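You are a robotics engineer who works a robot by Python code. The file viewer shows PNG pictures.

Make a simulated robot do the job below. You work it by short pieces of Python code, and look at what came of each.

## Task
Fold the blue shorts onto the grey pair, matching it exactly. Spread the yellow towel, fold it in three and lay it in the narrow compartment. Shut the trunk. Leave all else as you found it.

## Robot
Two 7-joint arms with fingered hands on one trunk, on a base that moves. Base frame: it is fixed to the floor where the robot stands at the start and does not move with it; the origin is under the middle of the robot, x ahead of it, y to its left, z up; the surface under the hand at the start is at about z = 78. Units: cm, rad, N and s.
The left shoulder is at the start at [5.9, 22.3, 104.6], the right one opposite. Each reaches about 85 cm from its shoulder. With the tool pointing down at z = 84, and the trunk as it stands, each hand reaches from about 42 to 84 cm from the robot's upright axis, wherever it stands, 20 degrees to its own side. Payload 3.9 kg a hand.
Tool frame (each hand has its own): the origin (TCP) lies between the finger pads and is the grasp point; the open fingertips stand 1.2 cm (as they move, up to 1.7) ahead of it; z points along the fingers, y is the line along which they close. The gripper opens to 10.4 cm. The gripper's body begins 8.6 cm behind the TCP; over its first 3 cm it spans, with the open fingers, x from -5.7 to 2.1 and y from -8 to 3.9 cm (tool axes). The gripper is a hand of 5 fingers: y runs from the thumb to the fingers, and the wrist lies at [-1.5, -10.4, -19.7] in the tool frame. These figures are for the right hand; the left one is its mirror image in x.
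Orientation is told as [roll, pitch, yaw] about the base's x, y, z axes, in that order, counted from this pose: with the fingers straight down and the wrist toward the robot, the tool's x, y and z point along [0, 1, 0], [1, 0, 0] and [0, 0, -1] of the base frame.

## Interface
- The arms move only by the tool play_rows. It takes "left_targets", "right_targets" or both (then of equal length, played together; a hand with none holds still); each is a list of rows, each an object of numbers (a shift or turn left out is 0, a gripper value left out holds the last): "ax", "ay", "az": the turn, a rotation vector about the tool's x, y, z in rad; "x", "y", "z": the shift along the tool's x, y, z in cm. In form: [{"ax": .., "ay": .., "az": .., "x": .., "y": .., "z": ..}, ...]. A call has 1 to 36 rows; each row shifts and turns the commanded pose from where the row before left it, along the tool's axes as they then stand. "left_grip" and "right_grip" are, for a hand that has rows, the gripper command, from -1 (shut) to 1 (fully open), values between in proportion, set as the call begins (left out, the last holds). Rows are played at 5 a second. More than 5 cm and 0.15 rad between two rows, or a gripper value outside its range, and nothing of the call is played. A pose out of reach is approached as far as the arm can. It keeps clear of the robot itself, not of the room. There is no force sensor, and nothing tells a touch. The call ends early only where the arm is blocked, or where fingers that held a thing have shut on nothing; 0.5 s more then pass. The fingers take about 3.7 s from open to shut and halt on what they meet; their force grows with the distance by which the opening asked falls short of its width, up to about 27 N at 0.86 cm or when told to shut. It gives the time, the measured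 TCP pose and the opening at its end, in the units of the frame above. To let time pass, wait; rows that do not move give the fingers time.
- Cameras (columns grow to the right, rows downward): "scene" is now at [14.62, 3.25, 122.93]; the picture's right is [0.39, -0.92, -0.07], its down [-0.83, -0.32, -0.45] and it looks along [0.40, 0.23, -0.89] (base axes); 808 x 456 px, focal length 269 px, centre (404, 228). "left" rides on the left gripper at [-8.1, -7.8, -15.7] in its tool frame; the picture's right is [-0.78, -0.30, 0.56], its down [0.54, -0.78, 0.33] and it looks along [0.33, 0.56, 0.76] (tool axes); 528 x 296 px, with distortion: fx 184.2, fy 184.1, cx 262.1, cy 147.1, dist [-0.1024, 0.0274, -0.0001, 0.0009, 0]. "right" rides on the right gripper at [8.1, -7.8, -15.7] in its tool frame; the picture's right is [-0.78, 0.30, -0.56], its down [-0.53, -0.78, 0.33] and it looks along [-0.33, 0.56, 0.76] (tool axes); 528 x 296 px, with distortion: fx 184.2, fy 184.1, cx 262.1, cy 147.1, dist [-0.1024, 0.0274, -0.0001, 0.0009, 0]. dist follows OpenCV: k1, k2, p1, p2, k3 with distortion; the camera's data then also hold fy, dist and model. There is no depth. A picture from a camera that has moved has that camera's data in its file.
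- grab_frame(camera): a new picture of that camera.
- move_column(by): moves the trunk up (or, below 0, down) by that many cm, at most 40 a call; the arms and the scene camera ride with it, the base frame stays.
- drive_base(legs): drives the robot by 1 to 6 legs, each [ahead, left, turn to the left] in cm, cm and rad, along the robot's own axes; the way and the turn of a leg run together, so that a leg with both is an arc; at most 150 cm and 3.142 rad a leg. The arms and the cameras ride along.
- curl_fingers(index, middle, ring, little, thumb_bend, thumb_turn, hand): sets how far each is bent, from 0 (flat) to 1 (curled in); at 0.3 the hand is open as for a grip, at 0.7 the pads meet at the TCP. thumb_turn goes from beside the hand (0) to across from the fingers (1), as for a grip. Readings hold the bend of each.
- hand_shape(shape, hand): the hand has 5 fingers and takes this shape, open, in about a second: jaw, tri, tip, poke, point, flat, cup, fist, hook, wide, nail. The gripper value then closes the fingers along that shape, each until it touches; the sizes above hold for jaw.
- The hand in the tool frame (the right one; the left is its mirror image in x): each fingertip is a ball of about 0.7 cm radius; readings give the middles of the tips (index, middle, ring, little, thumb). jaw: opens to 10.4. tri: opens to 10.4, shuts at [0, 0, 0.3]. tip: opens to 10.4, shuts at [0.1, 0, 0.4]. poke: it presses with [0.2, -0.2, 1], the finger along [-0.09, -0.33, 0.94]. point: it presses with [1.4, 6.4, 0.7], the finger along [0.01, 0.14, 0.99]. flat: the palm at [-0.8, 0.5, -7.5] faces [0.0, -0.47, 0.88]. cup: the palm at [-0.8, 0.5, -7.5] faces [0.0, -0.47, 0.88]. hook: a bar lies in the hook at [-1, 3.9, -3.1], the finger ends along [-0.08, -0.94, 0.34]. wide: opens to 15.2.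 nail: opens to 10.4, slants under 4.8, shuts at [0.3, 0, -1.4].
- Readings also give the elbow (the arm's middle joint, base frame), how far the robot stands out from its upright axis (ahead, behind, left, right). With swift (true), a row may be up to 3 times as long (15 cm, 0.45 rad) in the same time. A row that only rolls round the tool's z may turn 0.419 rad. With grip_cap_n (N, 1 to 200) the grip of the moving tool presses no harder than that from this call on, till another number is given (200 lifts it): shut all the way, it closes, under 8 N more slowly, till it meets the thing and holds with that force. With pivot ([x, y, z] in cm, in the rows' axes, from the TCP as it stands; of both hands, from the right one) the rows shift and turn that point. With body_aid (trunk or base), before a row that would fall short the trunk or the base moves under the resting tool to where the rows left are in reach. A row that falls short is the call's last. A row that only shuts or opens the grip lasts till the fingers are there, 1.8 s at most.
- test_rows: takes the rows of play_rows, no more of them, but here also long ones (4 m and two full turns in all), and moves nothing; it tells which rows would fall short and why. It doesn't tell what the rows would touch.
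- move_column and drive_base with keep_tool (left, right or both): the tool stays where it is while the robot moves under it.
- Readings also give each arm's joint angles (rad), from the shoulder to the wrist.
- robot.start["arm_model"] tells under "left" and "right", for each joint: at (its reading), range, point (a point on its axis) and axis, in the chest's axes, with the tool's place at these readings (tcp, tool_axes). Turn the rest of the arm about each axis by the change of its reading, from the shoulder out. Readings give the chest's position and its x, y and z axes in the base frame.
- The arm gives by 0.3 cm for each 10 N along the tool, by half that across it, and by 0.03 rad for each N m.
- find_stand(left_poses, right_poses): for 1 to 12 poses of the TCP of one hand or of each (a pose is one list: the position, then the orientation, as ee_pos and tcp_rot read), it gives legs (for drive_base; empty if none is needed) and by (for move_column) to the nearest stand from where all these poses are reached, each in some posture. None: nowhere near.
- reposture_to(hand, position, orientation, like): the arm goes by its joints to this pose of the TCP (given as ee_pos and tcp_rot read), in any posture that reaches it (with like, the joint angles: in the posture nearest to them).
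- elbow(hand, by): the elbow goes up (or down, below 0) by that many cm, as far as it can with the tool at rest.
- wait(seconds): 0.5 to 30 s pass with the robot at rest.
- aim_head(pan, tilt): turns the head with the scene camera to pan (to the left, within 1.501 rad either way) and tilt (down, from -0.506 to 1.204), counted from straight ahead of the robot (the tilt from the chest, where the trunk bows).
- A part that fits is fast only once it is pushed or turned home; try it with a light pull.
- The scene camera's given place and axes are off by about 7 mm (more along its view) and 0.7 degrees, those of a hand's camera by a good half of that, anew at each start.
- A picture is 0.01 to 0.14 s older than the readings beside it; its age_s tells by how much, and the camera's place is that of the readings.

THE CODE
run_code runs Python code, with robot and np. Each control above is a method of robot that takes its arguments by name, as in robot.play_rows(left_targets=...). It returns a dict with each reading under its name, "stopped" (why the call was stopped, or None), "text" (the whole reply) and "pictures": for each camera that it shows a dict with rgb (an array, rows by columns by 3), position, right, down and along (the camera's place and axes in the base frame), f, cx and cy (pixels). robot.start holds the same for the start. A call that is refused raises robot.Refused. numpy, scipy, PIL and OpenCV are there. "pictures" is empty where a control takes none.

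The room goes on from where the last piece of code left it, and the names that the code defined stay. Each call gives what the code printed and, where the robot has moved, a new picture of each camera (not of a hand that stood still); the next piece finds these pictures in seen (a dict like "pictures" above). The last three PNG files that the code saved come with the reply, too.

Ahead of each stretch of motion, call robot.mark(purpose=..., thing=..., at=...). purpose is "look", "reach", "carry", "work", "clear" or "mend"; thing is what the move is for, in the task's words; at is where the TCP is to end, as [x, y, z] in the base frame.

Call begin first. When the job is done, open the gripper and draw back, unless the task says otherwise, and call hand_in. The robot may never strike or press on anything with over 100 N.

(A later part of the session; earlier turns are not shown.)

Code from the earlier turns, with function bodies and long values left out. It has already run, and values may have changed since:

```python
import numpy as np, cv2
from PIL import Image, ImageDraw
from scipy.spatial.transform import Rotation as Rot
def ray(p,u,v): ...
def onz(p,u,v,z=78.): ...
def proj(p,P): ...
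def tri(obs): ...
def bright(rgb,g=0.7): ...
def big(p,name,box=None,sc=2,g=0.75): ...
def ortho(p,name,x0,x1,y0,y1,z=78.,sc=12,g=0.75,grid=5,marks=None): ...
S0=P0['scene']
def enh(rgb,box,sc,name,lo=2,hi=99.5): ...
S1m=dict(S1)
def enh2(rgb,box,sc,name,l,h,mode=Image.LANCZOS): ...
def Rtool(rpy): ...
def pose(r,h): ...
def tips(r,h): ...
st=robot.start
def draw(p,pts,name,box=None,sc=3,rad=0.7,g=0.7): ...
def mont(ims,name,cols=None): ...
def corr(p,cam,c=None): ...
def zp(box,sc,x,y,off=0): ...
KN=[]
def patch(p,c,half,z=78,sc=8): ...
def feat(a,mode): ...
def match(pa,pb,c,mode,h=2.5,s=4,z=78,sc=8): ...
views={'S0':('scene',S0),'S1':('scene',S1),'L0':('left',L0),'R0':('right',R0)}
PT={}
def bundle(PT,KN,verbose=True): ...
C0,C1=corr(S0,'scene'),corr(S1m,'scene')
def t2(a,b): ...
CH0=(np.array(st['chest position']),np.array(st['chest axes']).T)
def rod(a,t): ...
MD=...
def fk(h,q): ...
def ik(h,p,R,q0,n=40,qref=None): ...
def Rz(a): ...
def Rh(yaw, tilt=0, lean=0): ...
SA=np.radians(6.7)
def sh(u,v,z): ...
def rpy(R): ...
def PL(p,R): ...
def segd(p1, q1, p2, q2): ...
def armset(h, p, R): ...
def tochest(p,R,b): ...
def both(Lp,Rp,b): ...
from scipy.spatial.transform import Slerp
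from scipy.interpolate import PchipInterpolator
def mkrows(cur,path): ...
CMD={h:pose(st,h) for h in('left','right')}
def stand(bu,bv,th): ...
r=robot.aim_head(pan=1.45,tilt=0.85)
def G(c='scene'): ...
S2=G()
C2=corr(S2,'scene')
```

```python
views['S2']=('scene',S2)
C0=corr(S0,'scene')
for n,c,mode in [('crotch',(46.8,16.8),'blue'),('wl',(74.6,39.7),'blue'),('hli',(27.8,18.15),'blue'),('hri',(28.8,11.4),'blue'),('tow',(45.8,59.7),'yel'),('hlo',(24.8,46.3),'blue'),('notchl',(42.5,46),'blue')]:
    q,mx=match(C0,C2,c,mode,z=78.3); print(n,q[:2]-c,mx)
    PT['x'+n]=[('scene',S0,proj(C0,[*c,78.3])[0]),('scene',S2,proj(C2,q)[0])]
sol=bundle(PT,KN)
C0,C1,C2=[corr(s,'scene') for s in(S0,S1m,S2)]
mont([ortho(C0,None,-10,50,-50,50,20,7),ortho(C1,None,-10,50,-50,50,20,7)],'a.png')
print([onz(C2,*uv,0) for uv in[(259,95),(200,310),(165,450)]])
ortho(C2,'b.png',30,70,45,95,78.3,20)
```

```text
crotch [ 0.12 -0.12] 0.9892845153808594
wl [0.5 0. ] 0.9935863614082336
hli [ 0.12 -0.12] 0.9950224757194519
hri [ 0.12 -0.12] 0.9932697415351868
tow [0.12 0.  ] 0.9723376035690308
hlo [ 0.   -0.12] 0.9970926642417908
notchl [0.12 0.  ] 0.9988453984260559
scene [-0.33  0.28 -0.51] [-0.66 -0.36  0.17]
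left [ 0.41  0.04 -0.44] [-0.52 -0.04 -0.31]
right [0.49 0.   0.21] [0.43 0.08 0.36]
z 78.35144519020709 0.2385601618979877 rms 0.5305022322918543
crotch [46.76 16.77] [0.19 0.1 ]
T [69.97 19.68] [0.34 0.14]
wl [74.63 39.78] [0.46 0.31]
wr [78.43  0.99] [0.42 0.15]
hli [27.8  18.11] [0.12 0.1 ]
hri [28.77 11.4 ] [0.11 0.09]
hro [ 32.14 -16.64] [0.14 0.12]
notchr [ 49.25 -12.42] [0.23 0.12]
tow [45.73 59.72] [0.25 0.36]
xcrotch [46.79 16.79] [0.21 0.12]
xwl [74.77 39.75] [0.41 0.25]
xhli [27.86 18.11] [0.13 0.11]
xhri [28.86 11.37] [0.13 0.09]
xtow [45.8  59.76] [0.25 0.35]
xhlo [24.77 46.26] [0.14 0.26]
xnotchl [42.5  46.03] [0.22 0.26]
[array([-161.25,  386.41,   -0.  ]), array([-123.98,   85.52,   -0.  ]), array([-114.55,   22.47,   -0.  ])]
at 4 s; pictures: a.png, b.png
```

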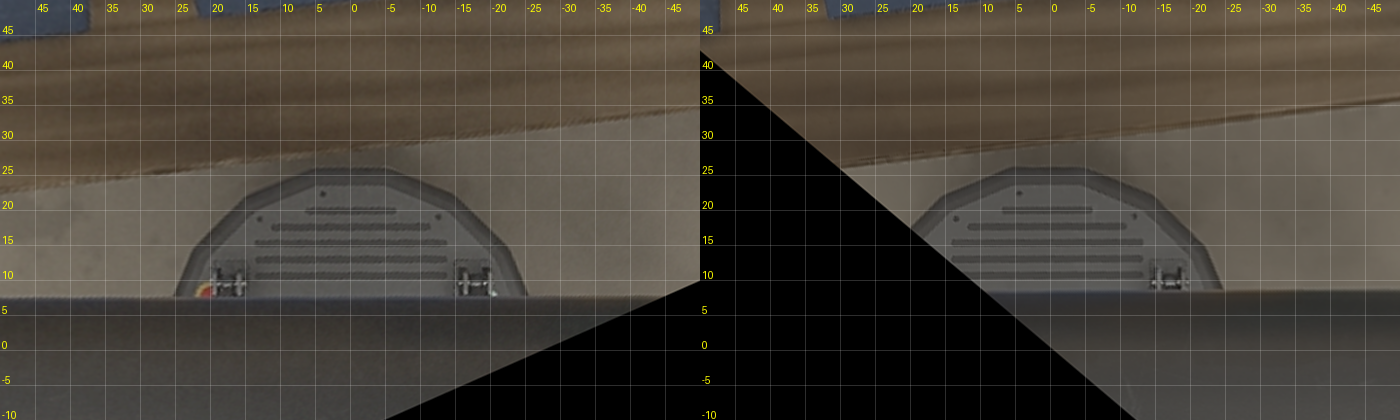

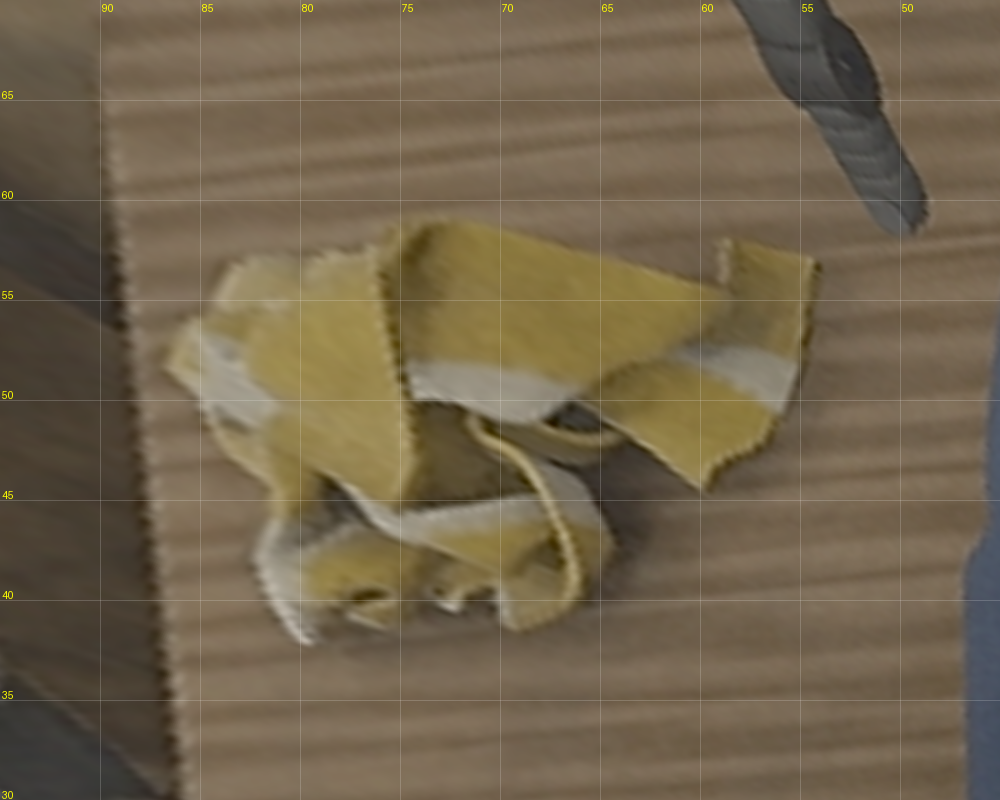

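```python
STATE=dict(r)
def basepose(r=None):
    r=r or STATE; return np.array(r['robot x, y, heading'],float)
def xf(P,b_from,b_to):
    # pose given in world with robot at b_from -> equivalent pose with robot at b_to
    R=Rz(b_to[2]-b_from[2]); return (R@(np.array(P[0])-[b_from[0],b_from[1],0])+[b_to[0],b_to[1],0],R@P[1])
def test(L=None,R=None,b=None):
    kw={}
    for h,W in(('left',L),('right',R)):
        if W is None: continue
        if b is not None:
            bs=b if isinstance(b[0],(list,tuple,np.ndarray)) else [b]*len(W)
            W=[xf(w,bb,basepose()) for w,bb in zip(W,bs)]
        kw[h+'_targets']=mkrows(pose(STATE,h),W)
    t=robot.test_rows(**kw)['text']; return '\n'.join(l for l in t.split('\n') if 'fingertips at' not in l)
A6=6.7
for th,bv in((-35,44),(-40,46),(-35,41)):
  b1=stand(-28,bv,th);b2=stand(-28,bv-16,th);b3=stand(-28,bv-32,th)
  L=[(sh(48,17.5,84),Rh(-85+A6,27)),(sh(48,17.5,79.5),Rh(-85+A6,27)),(sh(48,8,92),Rh(-80+A6,42)),(sh(48,8,92),Rh(-80+A6,42)),(sh(48,-18,80.5),Rh(-85+A6,30))]
  R=[(sh(2,29,84),Rh(-70+A6)),(sh(2,29,79.5),Rh(-70+A6)),(sh(2,8,102),Rh(-80+A6)),(sh(2,8,102),Rh(-80+A6)),(sh(2,-30,80.5),Rh(-105+A6))]
  print(th,bv,b1,test(L,R,[b1,b1,b1,b2,b3]))
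  print([round(float(both(l,r_,b)),1) for l,r_,b in zip(L,R,[b1,b1,b1,b2,b3])])
```

```text
-35 44 [np.float64(-4.592290619448271), np.float64(55.232727940912056), np.float64(-0.4939281783143952)] every row is in reach
[4.7, 5.5, -99.0, 4.2, 12.5]
-40 46 [np.float64(-4.825632093646938), np.float64(57.21906923998904), np.float64(-0.5811946409141118)] every row is in reach
[5.1, 5.9, 11.5, 4.5, 13.5]
-35 41 [np.float64(-4.24227840815027), np.float64(52.2532159922966), np.float64(-0.4939281783143952)] every row is in reach
[3.5, -99.0, 11.5, 3.0, 12.9]
at 4 s; pictures: scene
```

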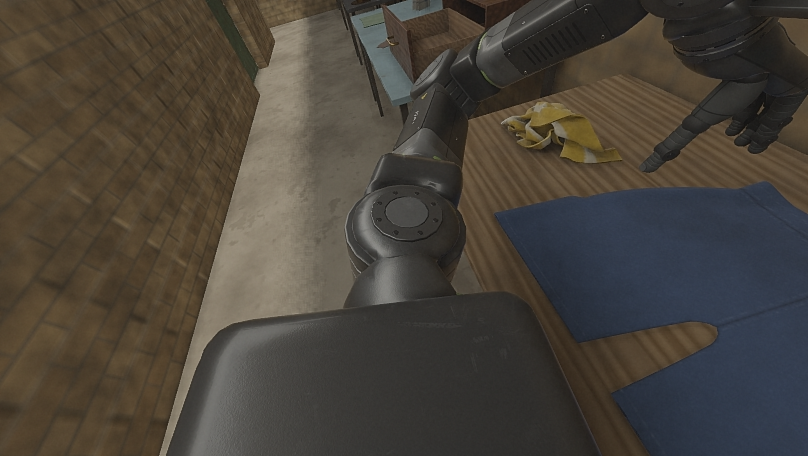

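```python
KEYS=['t','left_ee_pos','left_tcp_rot','left_gripper_width','right_ee_pos','right_tcp_rot','right_gripper_width','robot x, y, heading']
def upd(r,show=True):
    global STATE
    STATE=dict(STATE); STATE.update({k:v for k,v in r.items()})
    if show:
        print('t',r.get('t'),'stopped',r['stopped'],'base',STATE['robot x, y, heading'])
        for h in('left','right'):
            print(' ',h,STATE[h+'_ee_pos'],np.degrees(STATE[h+'_tcp_rot']).round(1),'w',STATE[h+'_gripper_width'],'elbow',STATE[h+'_elbow'])
        ex=[k for k in r if k not in st and k not in('pictures','text')]
        for k in ex: print('  ',k,r[k])
    return r
def leg_to(b,b0=None):
    b0=basepose() if b0 is None else b0
    d=(Rz(-b0[2])@np.array([b[0]-b0[0],b[1]-b0[1],0]))[:2]; t=b[2]-b0[2]
    if abs(t)>1e-4:
        V=np.array([[np.sin(t),-(1-np.cos(t))],[1-np.cos(t),np.sin(t)]])/t; d=np.linalg.solve(V,d)
    return [float(d[0]),float(d[1]),float(t)]
def drive(*bs,keep=None):
    legs=[];b0=basepose()
    for b in bs: legs.append(leg_to(b,b0)); b0=np.array(b,float)
    r=robot.drive_base(legs=legs,**({'keep_tool':keep} if keep else {})); upd(r)
    for h in CMD: CMD[h]=pose(STATE,h)
    return r
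def head_at(P):
    b=basepose(); d=Rz(-b[2])@(np.array(P,float)-np.array(STATE['chest position'])); d=d-np.array([3,0,22.])
    c=CH0[1].T@d if True else d
    pan=np.arctan2(c[1],c[0]); tilt=np.arctan2(-c[2],np.hypot(c[0],c[1]))
    return upd(robot.aim_head(pan=float(np.clip(pan,-1.5,1.5)),tilt=float(np.clip(tilt,-.5,1.2))),False)
B1=stand(-28.3,45,-38)
robot.mark(purpose='reach',thing='blue shorts',at=[float(x) for x in sh(2,29,84)])
r=drive(B1)
head_at(sh(24,12,78))
S3=G();C3=corr(S3,'scene')
ortho(C3,'a.png',15,95,-30,90,78.35,12)
```

```text
t 8.0 stopped None base [-4.97, 55.74, -0.544]
  left [47.76, 60.24, 99.83] [ -0.2   0.1 -31.2] w 10.36 elbow [37.5, 92.5, 103.6]
  right [32.44, 32.59, 98.8] [ -0.2   0.2 -31.3] w 10.36 elbow [8.5, 9.9, 116.2]
at 10 s; pictures: scene, right, left, a.png
```

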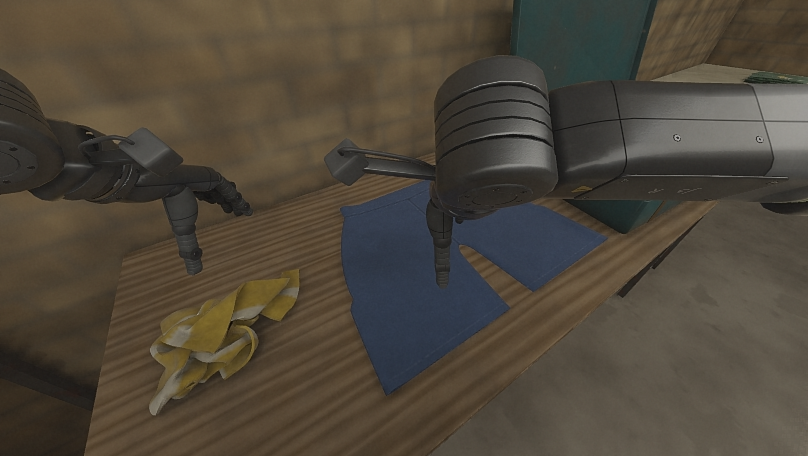

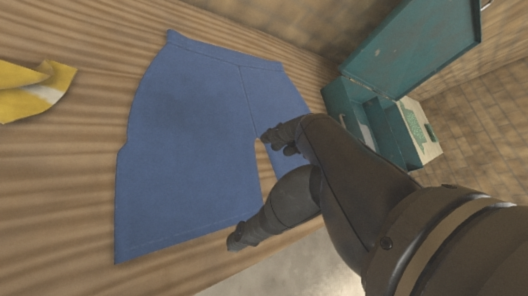

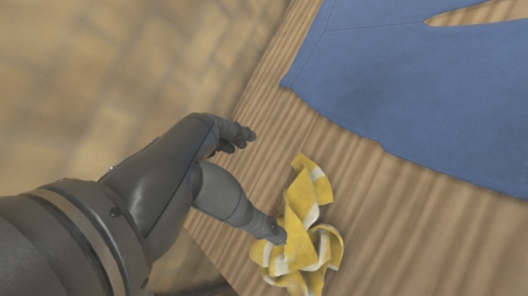

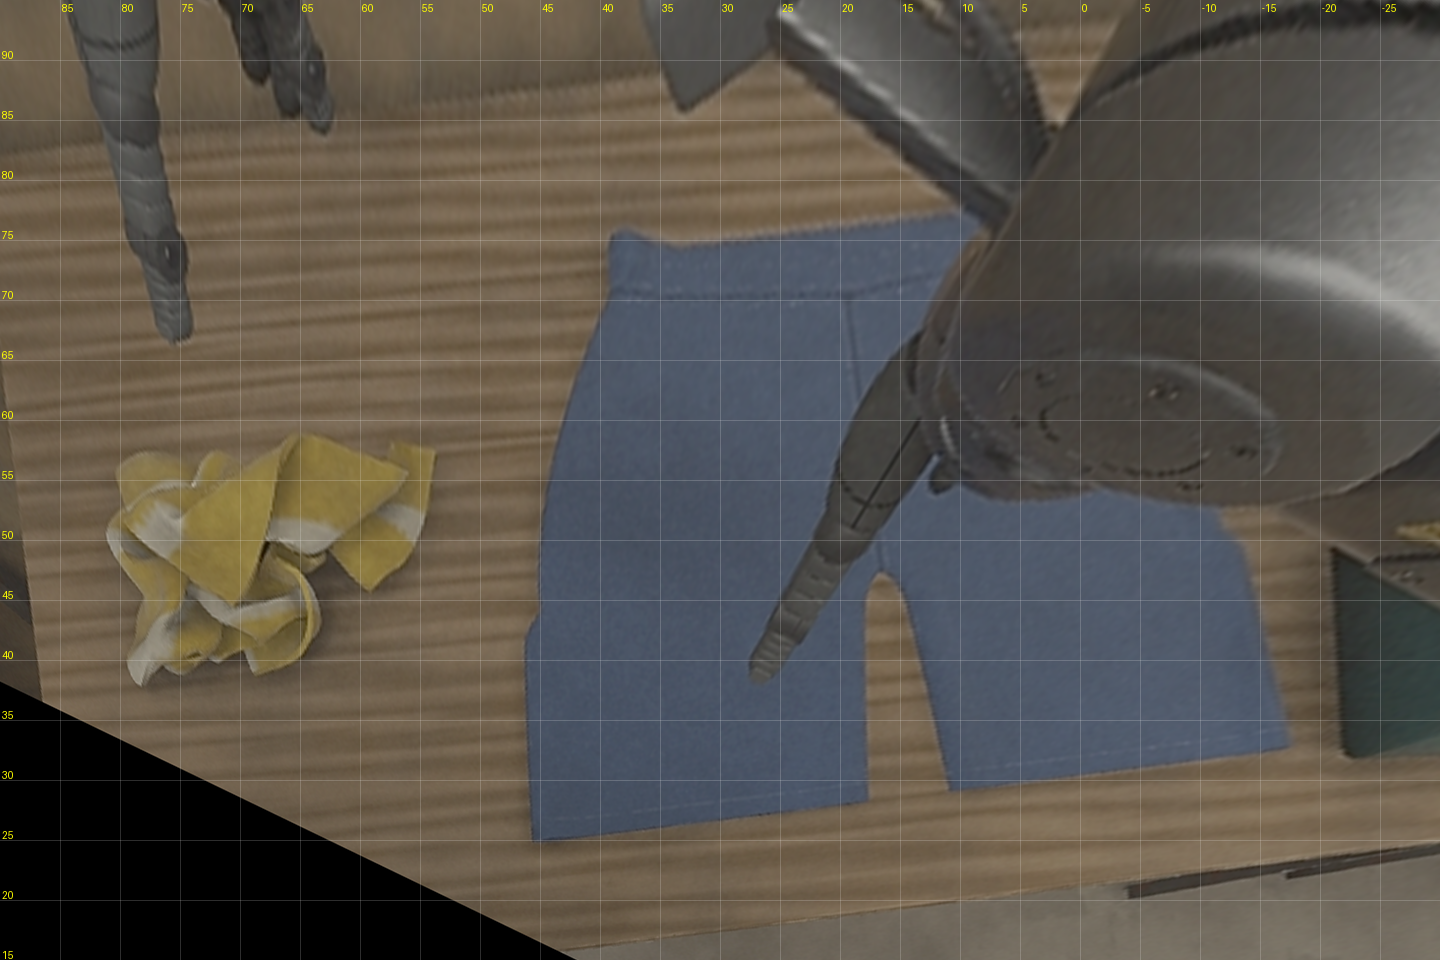

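```python
def dense(cur,W,n=200):
    P=np.array([cur[0]]+[w[0] for w in W],float); Rs=Rot.from_matrix([cur[1]]+[w[1] for w in W])
    return P,Rs
def plan(L=None,R=None,v=3.5,w=0.11,n=None,smooth=True,ease=True):
    D={h:dense(CMD[h],W) for h,W in(('left',L),('right',R)) if W is not None}
    k=len(next(iter(D.values()))[0]); seg=np.full(k-1,0.05)
    for h,(P,Rs) in D.items():
        assert len(P)==k
        seg=np.maximum(seg,np.maximum(np.linalg.norm(np.diff(P,axis=0),axis=1)/v,(Rs[:-1].inv()*Rs[1:]).magnitude()/w))
    s=np.r_[0,np.cumsum(seg)]
    N=n or max(1,int(np.ceil(s[-1]+(2 if ease and s[-1]>1.5 else 0))))
    while True:
        sp=np.ones(N)
        if ease and N>=4: sp[0]=sp[-1]=0.35; sp[1]=sp[-2]=0.75
        t=np.clip(np.cumsum(sp)/sp.sum()*s[-1],0,s[-1]); out={};ok=True
        for h,(P,Rs) in D.items():
            PP=PchipInterpolator(s,P)(t) if smooth and k>2 else np.stack([np.interp(t,s,P[:,i]) for i in range(3)],1)
            RR=Slerp(s,Rs)(t).as_matrix(); out[h]=list(zip(PP,RR))
            for q in mkrows(CMD[h],out[h]):
                if np.linalg.norm([q['x'],q['y'],q['z']])>4.9 or np.linalg.norm([q['ax'],q['ay'],q['az']])>0.147: ok=False
        if ok: return out
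        N+=1
def gv(wd): return float(np.clip(2*wd/10.4-1,-1,1))
LAST={}
def play(paths,lg=None,rg=None,show=True,**kw):
    N=len(next(iter(paths.values()))); nch=int(np.ceil(N/36)); sz=int(np.ceil(N/nch))
    for i in range(0,N,sz):
        a=dict(kw)
        for h,p in paths.items(): a[h+'_targets']=mkrows(CMD[h],p[i:i+sz])
        if i==0:
            if lg is not None: a['left_grip']=gv(lg)
            if rg is not None: a['right_grip']=gv(rg)
        r=robot.play_rows(**a); upd(r,show and i+sz>=N or bool(r['stopped']))
        LAST.update(r['pictures'])
        bad=bool(r['stopped']) or 'short' in r['text']
        for h,p in paths.items():
            CMD[h]=p[i:i+sz][-1]; e=np.array(STATE[h+'_ee_pos'])-CMD[h][0]
            ea=np.degrees(Rot.from_matrix(pose(STATE,h)[1]@CMD[h][1].T).as_rotvec())
            if show: print('   err',h,e,ea.round(1))
            if bad: CMD[h]=pose(STATE,h)
        if bad: print('!!!',[l for l in r['text'].split('\n') if l.split(':')[0] not in st]); return r
    return r
def go(L=None,R=None,lg=None,rg=None,v=3.5,w=0.11,n=None,smooth=True,ease=True,hold=0,check=True,**kw):
    P=plan(L,R,v,w,n,smooth,ease)
    for h in P: P[h]=P[h]+[P[h][-1]]*hold
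    if check:
        sub={h:p[::max(1,int(np.ceil(len(p)/35)))]+[p[-1]] for h,p in P.items()}
        t=test(sub.get('left'),sub.get('right'))
        if 'every row is in reach' not in t: print('NOT PLAYED',t); raise RuntimeError('reach')
    return play(P,lg,rg,**kw)
def mark(purpose,thing,at): robot.mark(purpose=purpose,thing=thing,at=[round(float(x),1) for x in at])
for h in CMD: CMD[h]=pose(STATE,h)
SO=np.array([28.85,14.15,0]);SA=np.radians(6.9);A6=6.9
RL=Rh(-85+A6,26);RR=Rh(-72+A6)
S3h={h:G(h) for h in('left','right')}
mark('reach','blue shorts',sh(48,16,83))
r=go(L=[(sh(48,16.5,83),RL)],R=[(sh(2.5,28.4,83),RR)],lg=4,rg=4)
for h in CMD: print(h,STATE[h+'_fingertips'],STATE[h+'_bend'],STATE[h+'_joint angles']); print(tips(STATE,h))
```

```text
t 13.9 stopped None base [-4.97, 55.75, -0.544]
  left [74.43, 36.31, 83.16] [ 26.    0.2 -77.9] w 3.98 elbow [43.9, 66.6, 98.2]
  right [27.8, 42.6, 83.17] [ -0.2   0.  -65. ] w 3.93 elbow [19.2, 22.2, 110.2]
   left joints allow a turn about the tool's z of [0.349, -1.92]
   right joints allow a turn about the tool's z of [4.887, -2.094]
   err left [-0.09  0.01  0.16] [0.2 0.  0.2]
   err right [-0.12 -0.04  0.17] [-0.1  0.2  0.1]
left [[-0.64, 2.74, 0.36], [1.11, 2.8, 0.43], [2.74, 2.78, 0.03], [4.16, 2.9, -1.3], [0.03, -2.79, 0.33]] [0.55, 0.55, 0.55, 0.55, 0.55, 1.0] [1.501, 0.429, -1.049, 0.836, 1.098, -0.949, -0.649]
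[[74.59 33.55 82.54]
 [76.18 33.82 83.25]
 [77.43 34.1  84.32]
 [78.14 34.13 86.14]
 [74.01 39.08 82.89]]
right [[0.62, 2.67, 0.38], [-1.24, 2.76, 0.33], [-2.68, 2.77, 0.0], [-4.35, 3.02, -1.23], [-0.01, -2.83, 0.28]] [0.55, 0.54, 0.55, 0.54, 0.55, 1.0] [1.929, -0.12, -1.737, 2.002, -1.765, 1.908, -0.471]
[[29.49 40.44 82.79]
 [27.84 39.57 82.84]
 [26.54 38.96 83.18]
 [25.14 38.03 84.42]
 [26.59 45.16 82.89]]
at 14 s; pictures: scene, right, left
```

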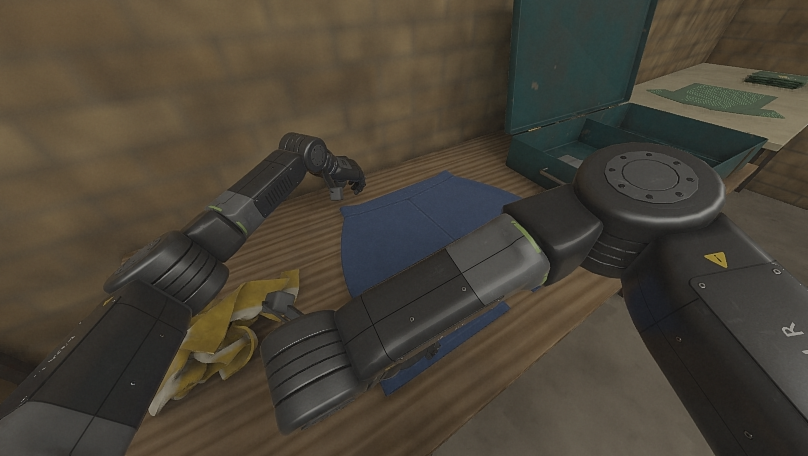

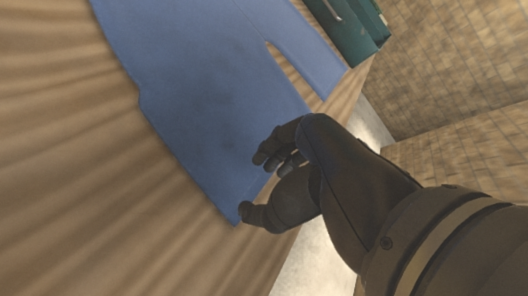

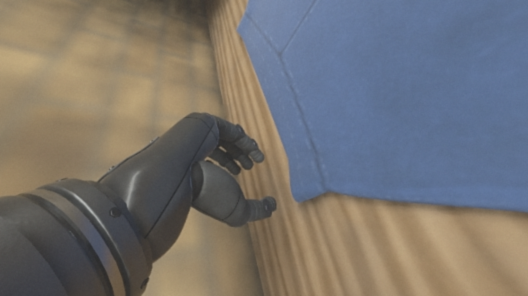

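```python
S4={c:LAST[c] for c in LAST}
def addpts(tag,ref,others,plist,z=78.35,s=2):
    cam0,p0=ref; c0=corr(p0,cam0)
    for n,c,mode,use in plist:
        ob=[(cam0,p0,proj(c0,[*c,z])[0])]
        for i in use:
            cam,p=others[i]; cp=corr(p,cam); q,mx=match(c0,cp,c,mode,s=s,z=z); print(n,i,q[:2]-c,round(mx,2))
            if mx>0.8: ob.append((cam,p,proj(cp,q)[0]))
        if len(ob)>1: PT[tag+n]=ob
addpts('b',('scene',S3),[('left',S3h['left']),('right',S3h['right']),('left',S4['left']),('right',S4['right'])],
 [('wl',(75.2,39),'blue',[0,1,2]),('hlo',(25.2,45.4),'blue',[1]),('notch',(42.8,45.6),'blue',[0,1,3]),('tow',(46,59.2),'yel',[0,1]),('tow2',(57.3,54),'yel',[0,1]),('T',(70.4,19.4),'g',[0,1,2]),('crotch',(47.2,16.6),'blue',[0,3]),('hri',(29.3,10.8),'blue',[3])])
sol=bundle(PT,KN)
mont([ortho(corr(S4['left'],'left'),None,62,84,26,48,78.3,30,g=1,grid=2,marks=tips(STATE,'left')),ortho(corr(S4['right'],'right'),None,18,40,32,54,78.3,30,g=1,grid=2,marks=tips(STATE,'right'))],'a.png')
```

```text
Traceback (most recent call last):
  File "code20", line 11, in <module>
    addpts('b',('scene',S3),[('left',S3h['left']),('right',S3h['right']),('left',S4['left']),('right',S4['right'])],
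                                                                                 ~~^^^^^^^^
KeyError: 'left'
at 14 s; pictures: none, as the robot has not moved
```

```python
def GA(): return {c:G(c) for c in('scene','left','right')}
S4=GA()
addpts('b',('scene',S3),[('left',S3h['left']),('right',S3h['right']),('left',S4['left']),('right',S4['right'])],
 [('wl',(75.2,39),'blue',[0,1,2]),('hlo',(25.2,45.4),'blue',[1]),('notch',(42.8,45.6),'blue',[0,1,3]),('tow',(46,59.2),'yel',[0,1]),('tow2',(57.3,54),'yel',[0,1]),('T',(70.4,19.4),'g',[0,1,2]),('crotch',(47.2,16.6),'blue',[0,3]),('hri',(29.3,10.8),'blue',[3])])
sol=bundle(PT,KN)
mont([ortho(corr(S4['left'],'left'),None,62,84,26,48,78.3,30,g=1,grid=2,marks=tips(STATE,'left')),ortho(corr(S4['right'],'right'),None,18,40,32,54,78.3,30,g=1,grid=2,marks=tips(STATE,'right'))],'a.png')
```

```text
wl 0 [-0.5  -0.12] 0.99
wl 1 [-0.25 -0.12] 1.0
wl 2 [-0.12 -0.12] 0.99
hlo 1 [0.   0.12] 1.0
notch 0 [0.12 0.  ] 1.0
notch 1 [0. 0.] 1.0
notch 3 [ 0.   -0.12] 1.0
tow 0 [-0.12 -0.25] 0.96
tow 1 [ 0.62 -1.  ] 0.77
tow2 0 [-0.12 -0.12] 0.96
tow2 1 [0. 0.] 0.97
T 0 [0. 0.] 0.92
T 1 [-0.12 -0.12] 0.88
T 2 [ 0.12 -0.25] 0.94
crotch 0 [0.25 0.12] 0.94
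crotch 3 [-0.12  0.12] 0.93
hri 3 [-0.12  0.38] 0.99
scene [-0.34  0.31 -0.53] [-0.63 -0.34  0.18]
left [ 0.45  0.07 -0.58] [-0.46 -0.08 -0.3 ]
right [ 0.4  -0.    0.07] [0.5  0.32 0.18]
z 78.45562966961285 0.11478943595450869 rms 0.5316635382434158
crotch [46.68 16.72] [0.1  0.07]
T [69.87 19.63] [0.17 0.1 ]
wl [74.56 39.7 ] [0.3  0.22]
wr [78.39  0.96] [0.24 0.13]
hli [27.76 18.06] [0.09 0.07]
hri [28.74 11.35] [0.07 0.06]
hro [ 32.08 -16.62] [0.1 0.1]
notchr [ 49.17 -12.41] [0.14 0.1 ]
tow [45.69 59.62] [0.18 0.21]
xcrotch [46.72 16.74] [0.14 0.09]
xwl [74.67 39.65] [0.26 0.17]
xhli [27.82 18.06] [0.1  0.09]
xhri [28.82 11.34] [0.09 0.07]
xtow [45.76 59.63] [0.17 0.21]
xhlo [24.75 46.16] [0.11 0.16]
xnotchl [42.46 45.93] [0.15 0.16]
bwl [74.9  38.94] [0.18 0.09]
bhlo [25.15 45.46] [0.09 0.08]
bnotch [42.77 45.59] [0.09 0.07]
btow [45.83 59.04] [0.14 0.13]
btow2 [57.14 53.96] [0.15 0.09]
bT [70.34 19.32] [0.17 0.17]
bcrotch [47.23 16.72] [0.14 0.18]
bhri [29.23 10.9 ] [0.11 0.19]
at 14 s; pictures: a.png
```

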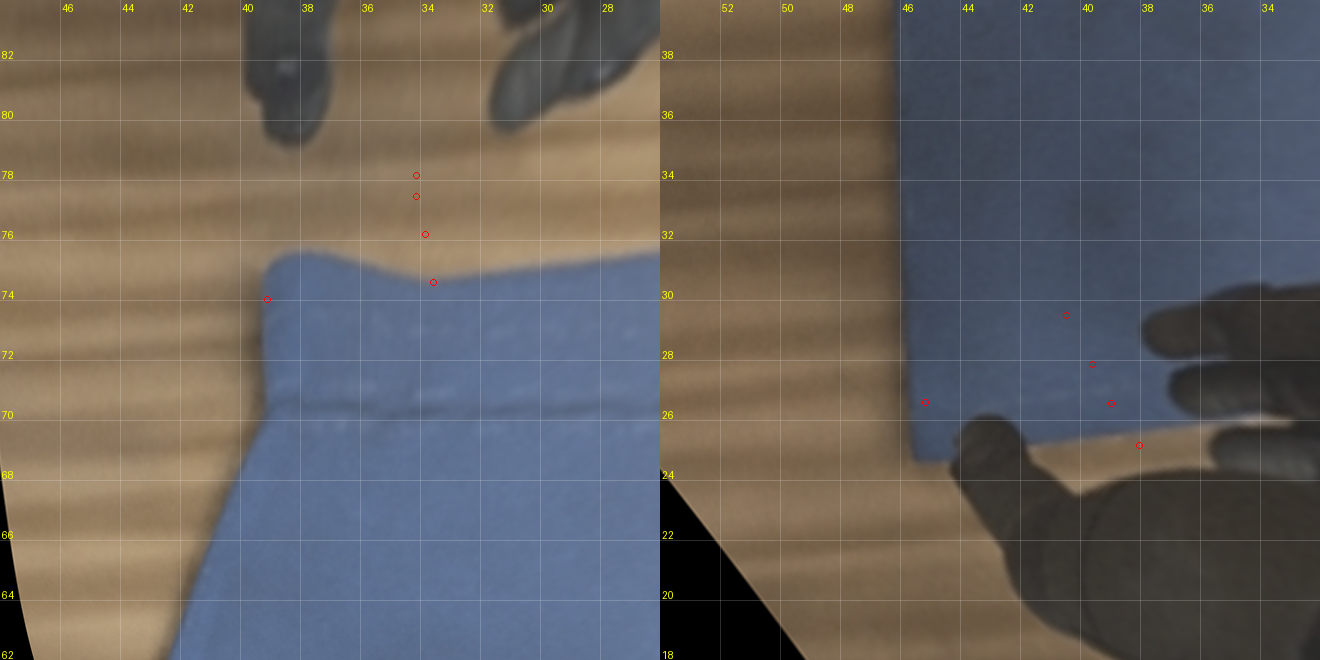

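```python
RL=rod(Rz(SA)@[1,0,0.],np.radians(-3.5))@Rh(-85+A6,26)
pl=np.array([73.2,35.65,79.25]);pr=np.array([27.9,42.45,79.15])
up=lambda p,z:np.array(p,float)+[0,0,z]
mark('reach','blue shorts',pl)
r=go(L=[(up(pl,1.2),RL),(pl,RL)],R=[(up(pr,1.2),RR),(pr,RR)],v=0.9,hold=1)
def fing():
    for h in CMD: print(h,STATE[h+'_bend'],'\n',tips(STATE,h)[[0,1,2,4]])
fing()
def hv(name='a.png',hs=('left','right'),box=(150,70,380,280),sc=3.4):
    ims=[]
    for h in hs:
        p=G(h); im=Image.fromarray(bright(p['rgb'],0.85)).crop(box); ims.append(im.resize((int(im.width*sc),int(im.height*sc)),Image.LANCZOS))
    mont(ims,name)
hv()
```

```text
t 15.9 stopped None base [-4.97, 55.75, -0.544]
  left [73.1, 35.67, 79.49] [ 25.6  -3.3 -77.9] w 4.0 elbow [43.4, 68.1, 95.5]
  right [27.75, 42.39, 79.37] [ -0.2  -0.1 -65. ] w 4.05 elbow [19.5, 21.5, 104.6]
   left joints allow a turn about the tool's z of [0.524, -2.094]
   right joints allow a turn about the tool's z of [4.014, -2.094]
   err left [-0.1   0.02  0.24] [0.1 0.1 0.2]
   err right [-0.15 -0.06  0.22] [-0.2  0.2  0.1]
left [0.55, 0.55, 0.55, 0.55, 0.55, 1.0] 
 [[73.27 32.87 79.05]
 [74.84 33.19 79.74]
 [76.1  33.54 80.81]
 [72.69 38.41 79.04]]
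right [0.55, 0.55, 0.55, 0.54, 0.55, 1.0] 
 [[29.44 40.23 78.99]
 [27.85 39.53 79.1 ]
 [26.49 38.75 79.39]
 [26.54 44.95 79.08]]
at 16 s; pictures: scene, right, left, a.png
```

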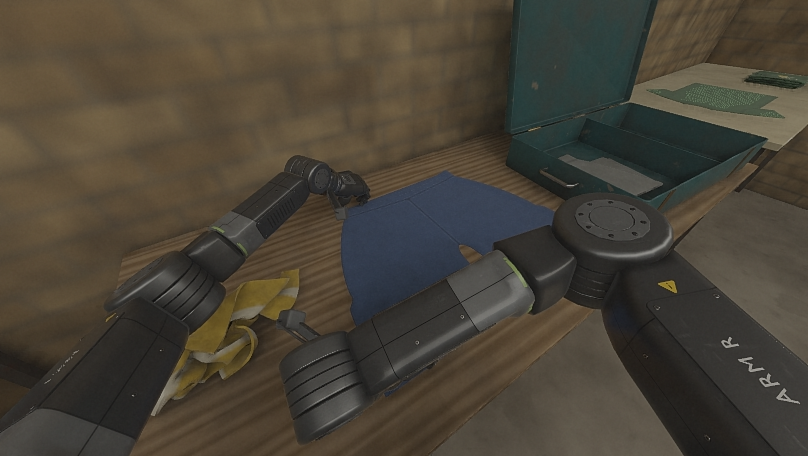

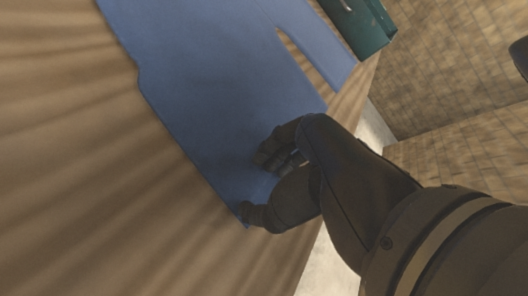

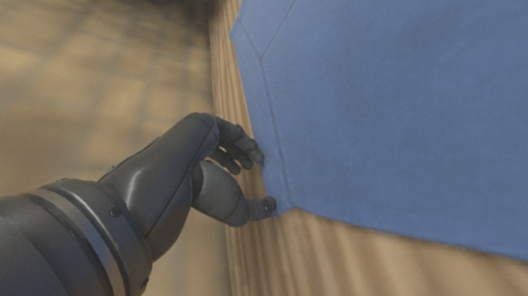

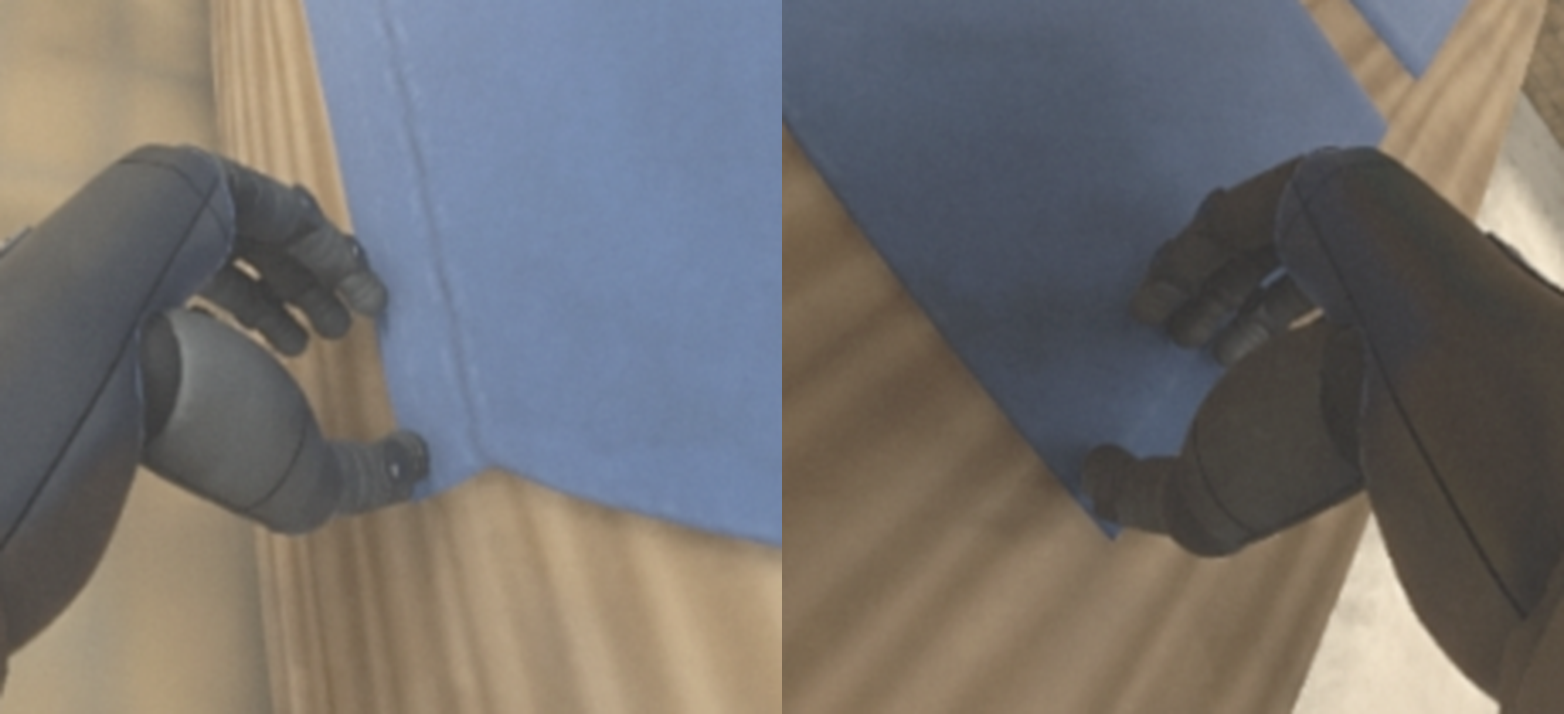

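```python
pl=up(pl,-.25);pr=up(pr,-.25)
r=go(L=[(pl,RL)],R=[(pr,RR)],n=1,hold=1)
fing()
```

```text
t 16.8 stopped None base [-4.97, 55.75, -0.544]
  left [73.11, 35.71, 79.45] [ 25.6  -3.5 -77.9] w 4.09 elbow [43.4, 68.1, 95.4]
  right [27.76, 42.38, 79.35] [ -0.1  -0.3 -65. ] w 3.87 elbow [19.5, 21.6, 104.6]
   left joints allow a turn about the tool's z of [0.524, -2.094]
   right joints allow a turn about the tool's z of [4.014, -2.094]
   err left [-0.09  0.06  0.45] [-0.   0.1  0.2]
   err right [-0.14 -0.07  0.45] [-0.3 -0.   0.1]
left [0.55, 0.55, 0.55, 0.55, 0.54, 1.0] 
 [[73.28 32.91 79.02]
 [74.85 33.23 79.71]
 [76.1  33.59 80.77]
 [72.7  38.45 79.  ]]
right [0.55, 0.55, 0.55, 0.54, 0.55, 1.0] 
 [[29.34 40.27 78.91]
 [27.96 39.48 78.97]
 [26.5  38.74 79.37]
 [26.55 44.94 79.06]]
at 17 s; pictures: scene
```

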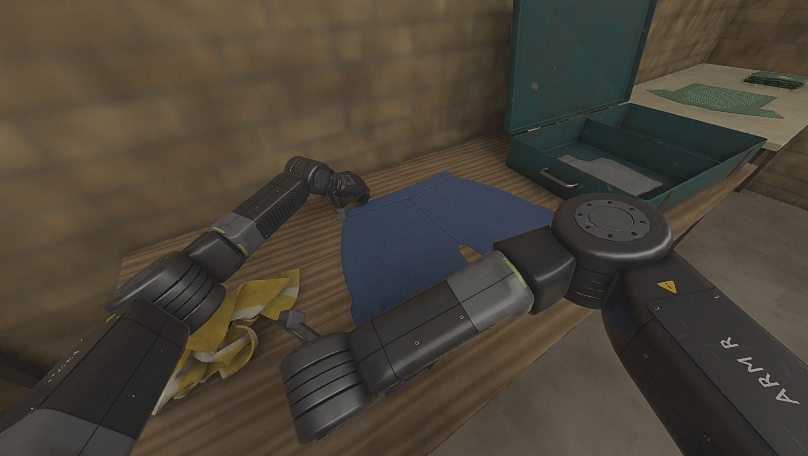

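```python
def hy(R):
    y=R[:,1].copy();y[2]=0;return y/np.linalg.norm(y)
mark('work','blue shorts',pl+hy(RL)*1.8)
P={'left':[(pl+hy(RL)*1.8*min(1,(i+1)/7),RL) for i in range(10)],'right':[(pr+hy(RR)*1.8*min(1,(i+1)/7),RR) for i in range(10)]}
r=play(P,lg=0,rg=0)
fing();hv()
```

```text
t 19.3 stopped None base [-4.97, 55.75, -0.544]
  left [73.43, 33.77, 79.64] [ 25.7  -3.7 -77.9] w 0.0 elbow [43.2, 65.8, 95.9]
  right [28.67, 40.76, 79.42] [  0.2  -0.1 -65.1] w 0.0 elbow [18.9, 20.1, 105.0]
   left joints allow a turn about the tool's z of [0.349, -1.92]
   right joints allow a turn about the tool's z of [4.014, -1.92]
   err left [-0.14 -0.12  0.64] [-0.2 -0.1  0.2]
   err right [ 0.01 -0.06  0.52] [-0.  -0.3  0. ]
left [0.7, 0.71, 0.72, 0.72, 0.7, 1.0] 
 [[73.13 33.02 79.04]
 [74.83 33.87 79.83]
 [75.79 34.35 80.73]
 [73.36 34.82 79.31]]
right [0.7, 0.71, 0.72, 0.72, 0.7, 1.0] 
 [[29.33 40.94 78.94]
 [27.76 39.99 79.09]
 [26.16 39.52 79.44]
 [28.23 41.72 79.02]]
at 20 s; pictures: scene, right, left, a.png
```

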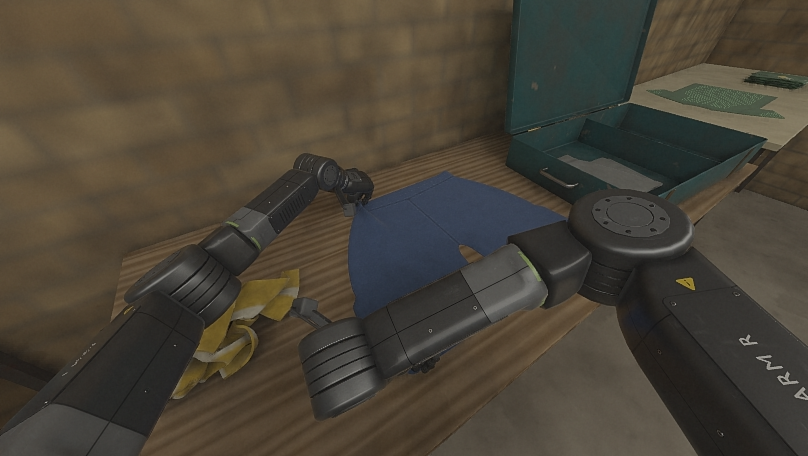

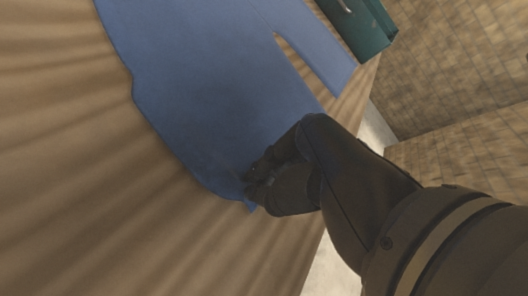

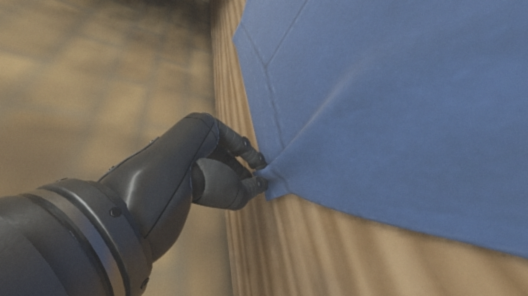

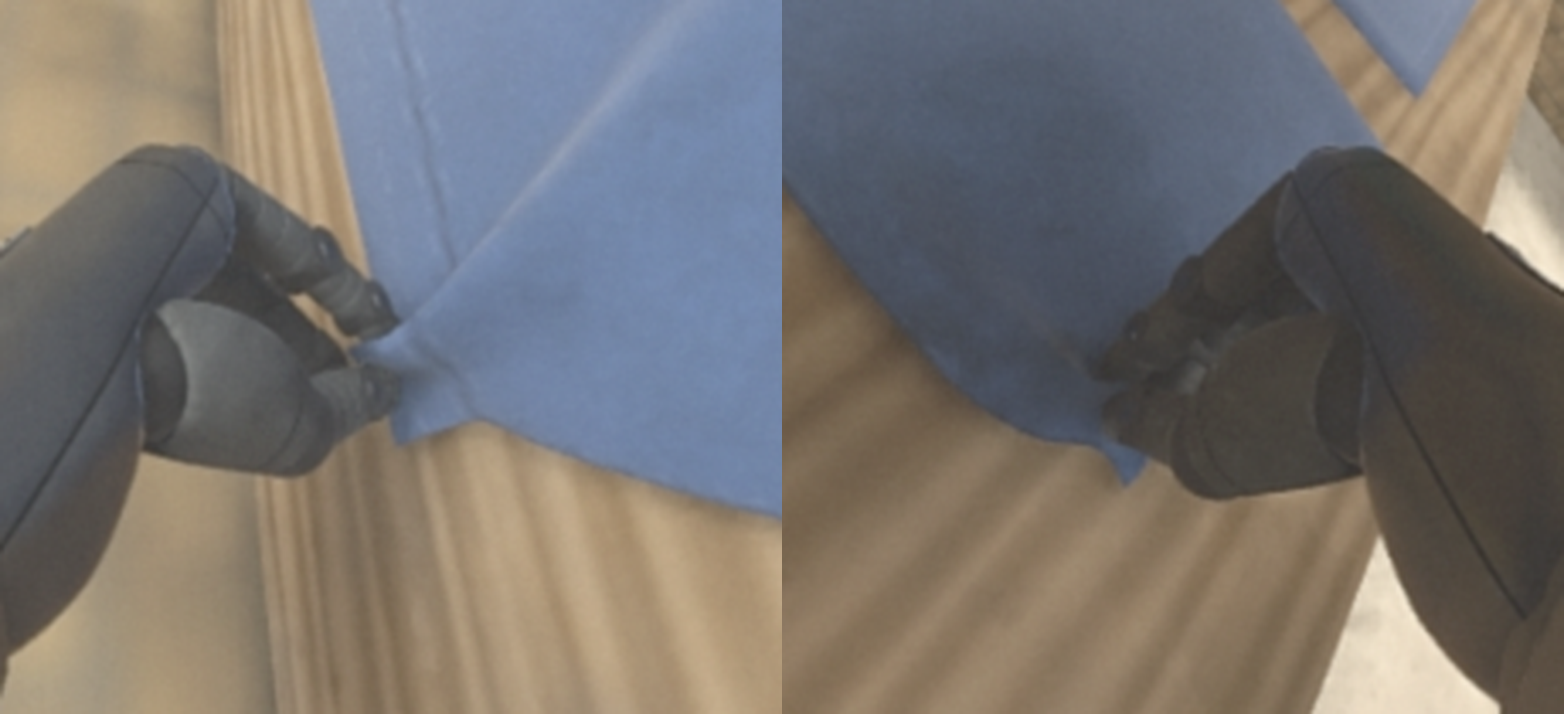

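```python
def ush(p): return Rz(-SA)@(np.array(p)-SO)
print(ush(CMD['left'][0]),ush(CMD['right'][0]))
mark('work','blue shorts',sh(46.6,11.5,84.5))
r=go(L=[(sh(46.6,13.8,81),RL),(sh(46.6,11.7,84.5),RL)],R=[(sh(3,26,81),RR),(sh(3,22.5,87),RR)],v=1.5)
fing();hv()
```

```text
[46.77 14.22 79.  ] [ 3.01 26.5  78.9 ]
t 22.1 stopped None base [-4.97, 55.75, -0.544]
  left [73.57, 31.38, 84.64] [ 25.6  -3.4 -77.8] w 0.0 elbow [43.2, 63.1, 99.0]
  right [29.0, 36.75, 87.2] [ -0.1   0.  -65. ] w 0.0 elbow [15.2, 17.9, 116.5]
   left joints allow a turn about the tool's z of [0.175, -1.745]
   right joints allow a turn about the tool's z of [4.538, -1.92]
   err left [-0.14  0.02  0.14] [0.1 0.1 0.3]
   err right [-0.13 -0.1   0.2 ] [-0.   0.1  0.1]
left [0.68, 0.73, 0.72, 0.72, 0.72, 1.0] 
 [[73.2  30.44 83.86]
 [74.6  32.1  84.89]
 [75.93 31.94 85.81]
 [73.67 31.74 84.51]]
right [0.7, 0.71, 0.72, 0.72, 0.7, 1.0] 
 [[29.79 36.82 86.75]
 [28.05 35.95 86.74]
 [26.49 35.5  87.24]
 [28.52 37.58 86.81]]
at 22 s; pictures: scene, right, left, a.png
```

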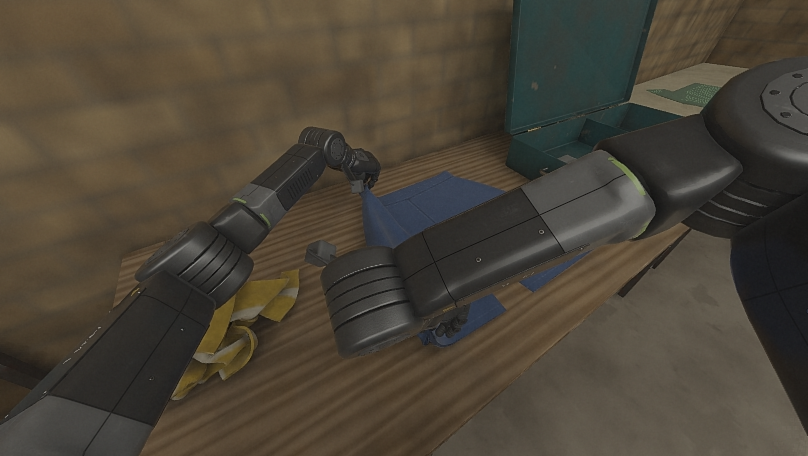

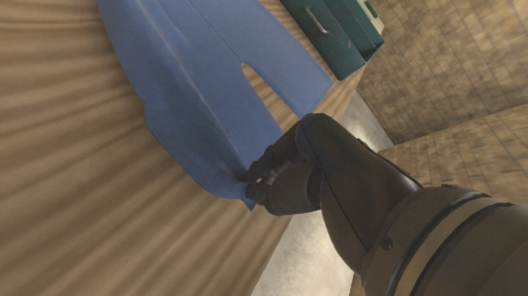

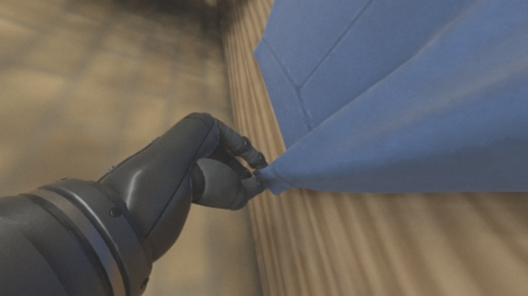

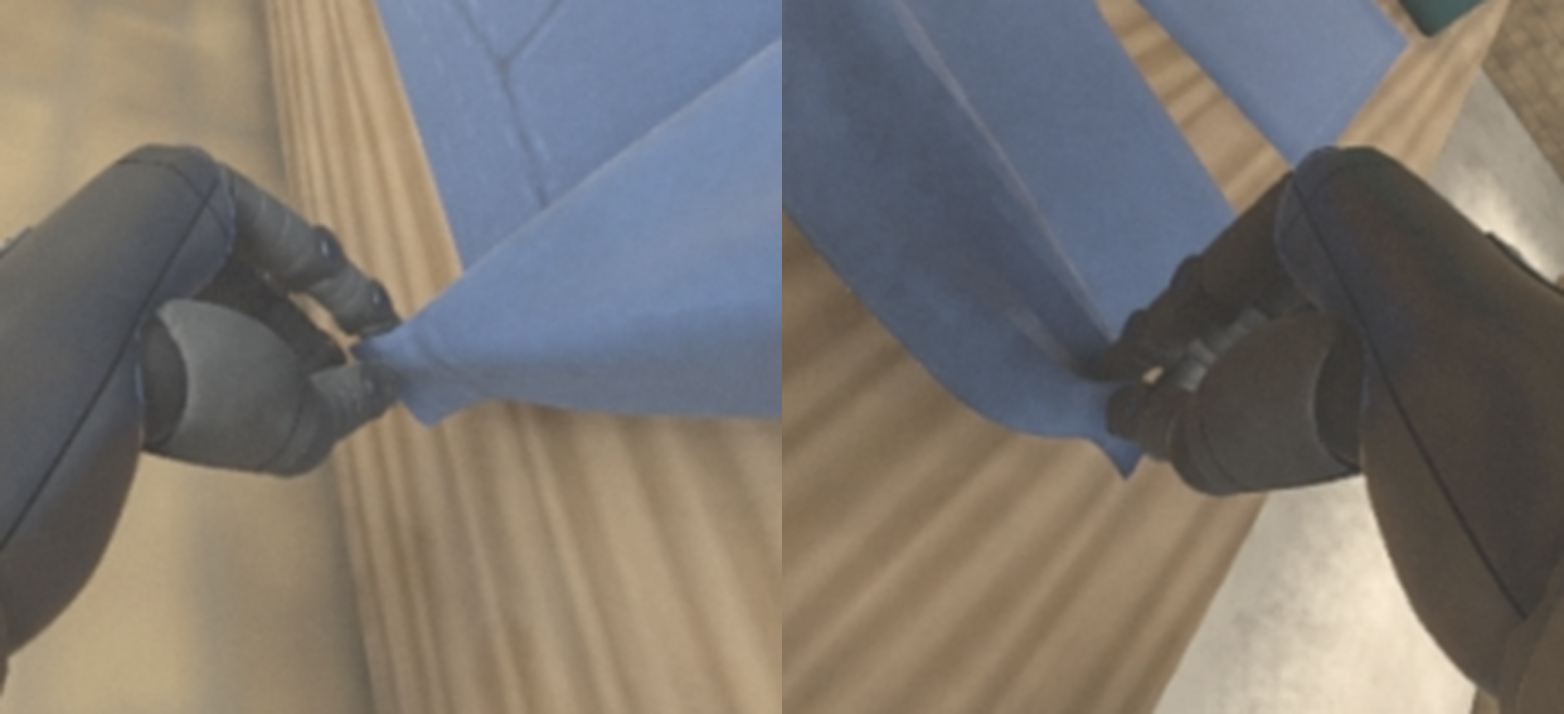

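```python
b0=basepose(); print(ush([b0[0],b0[1],0]))
for D in(22,25,28):
  b2=np.r_[(np.r_[b0[:2],0]+Rz(SA)@[0,-D,0])[:2],b0[2]]
  L=[(sh(46.6,6,90),Rh(-85+A6,34))]*2+[(sh(46.6,-14.5,80.5),Rh(-90+A6,28))]
  R=[(sh(3,0,102.5),Rh(-85+A6))]*2+[(sh(3,-27,80.5),Rh(-105+A6))]
  print(D,test(L,R,[b0,b2,b2]),[round(float(both(l,r_,b)),1) for l,r_,b in zip(L,R,[b0,b2,b2])],[round(float(np.linalg.norm(tochest(l[0]+l[1]@[1.5,-10.4,-19.7],l[1],b)[0]-MD['left']['pt'][1])),1) for l,b in zip(L,[b0,b2,b2])])
```

```text
[-28.58  45.36   0.  ]
22 left hand would fall short: row 3 (row 3: the arm is stretched; short by 0.8 cm and 0.0 rad; the last pose is in reach with the trunk moved by -15.0 cm; with body_aid the robot looks for a place from which the rows are in reach) [-99.0, 6.4, -99.0] [63.6, 51.0, 64.3]
25 every row is in reach [-99.0, 5.0, -99.0] [63.6, 49.8, 62.4]
28 every row is in reach [-99.0, 3.7, 13.0] [63.6, 48.8, 60.6]
at 22 s; pictures: scene
```

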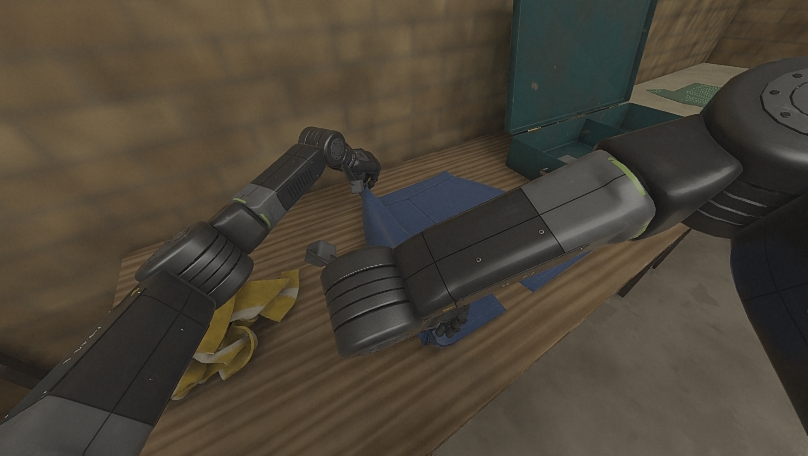

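```python
mark('work','blue shorts',sh(46.6,7.3,89.5))
r=go(L=[(sh(46.6,7.3,89.5),Rh(-82+A6,36))],R=[(sh(3,1,102),Rh(-85+A6))],v=2.5)
hv('a.png',box=(60,0,468,296),sc=2)
```

```text
t 25.3 stopped None base [-4.97, 55.75, -0.544]
  left [74.03, 26.85, 89.81] [ 35.9   0.2 -75.1] w 0.0 elbow [41.4, 57.1, 103.01]
  right [31.62, 15.34, 102.14] [  0.1  -0.1 -78.1] w 0.0 elbow [1.8, 9.7, 123.1]
   left joints allow a turn about the tool's z of [0.175, -1.396]
   right joints allow a turn about the tool's z of [1.396, -1.571]
   err left [-0.21 -0.15  0.31] [ 0.1  0.1 -0. ]
   err right [-0.09 -0.16  0.14] [-0.1 -0.1  0. ]
at 26 s; pictures: scene, right, left, a.png
```

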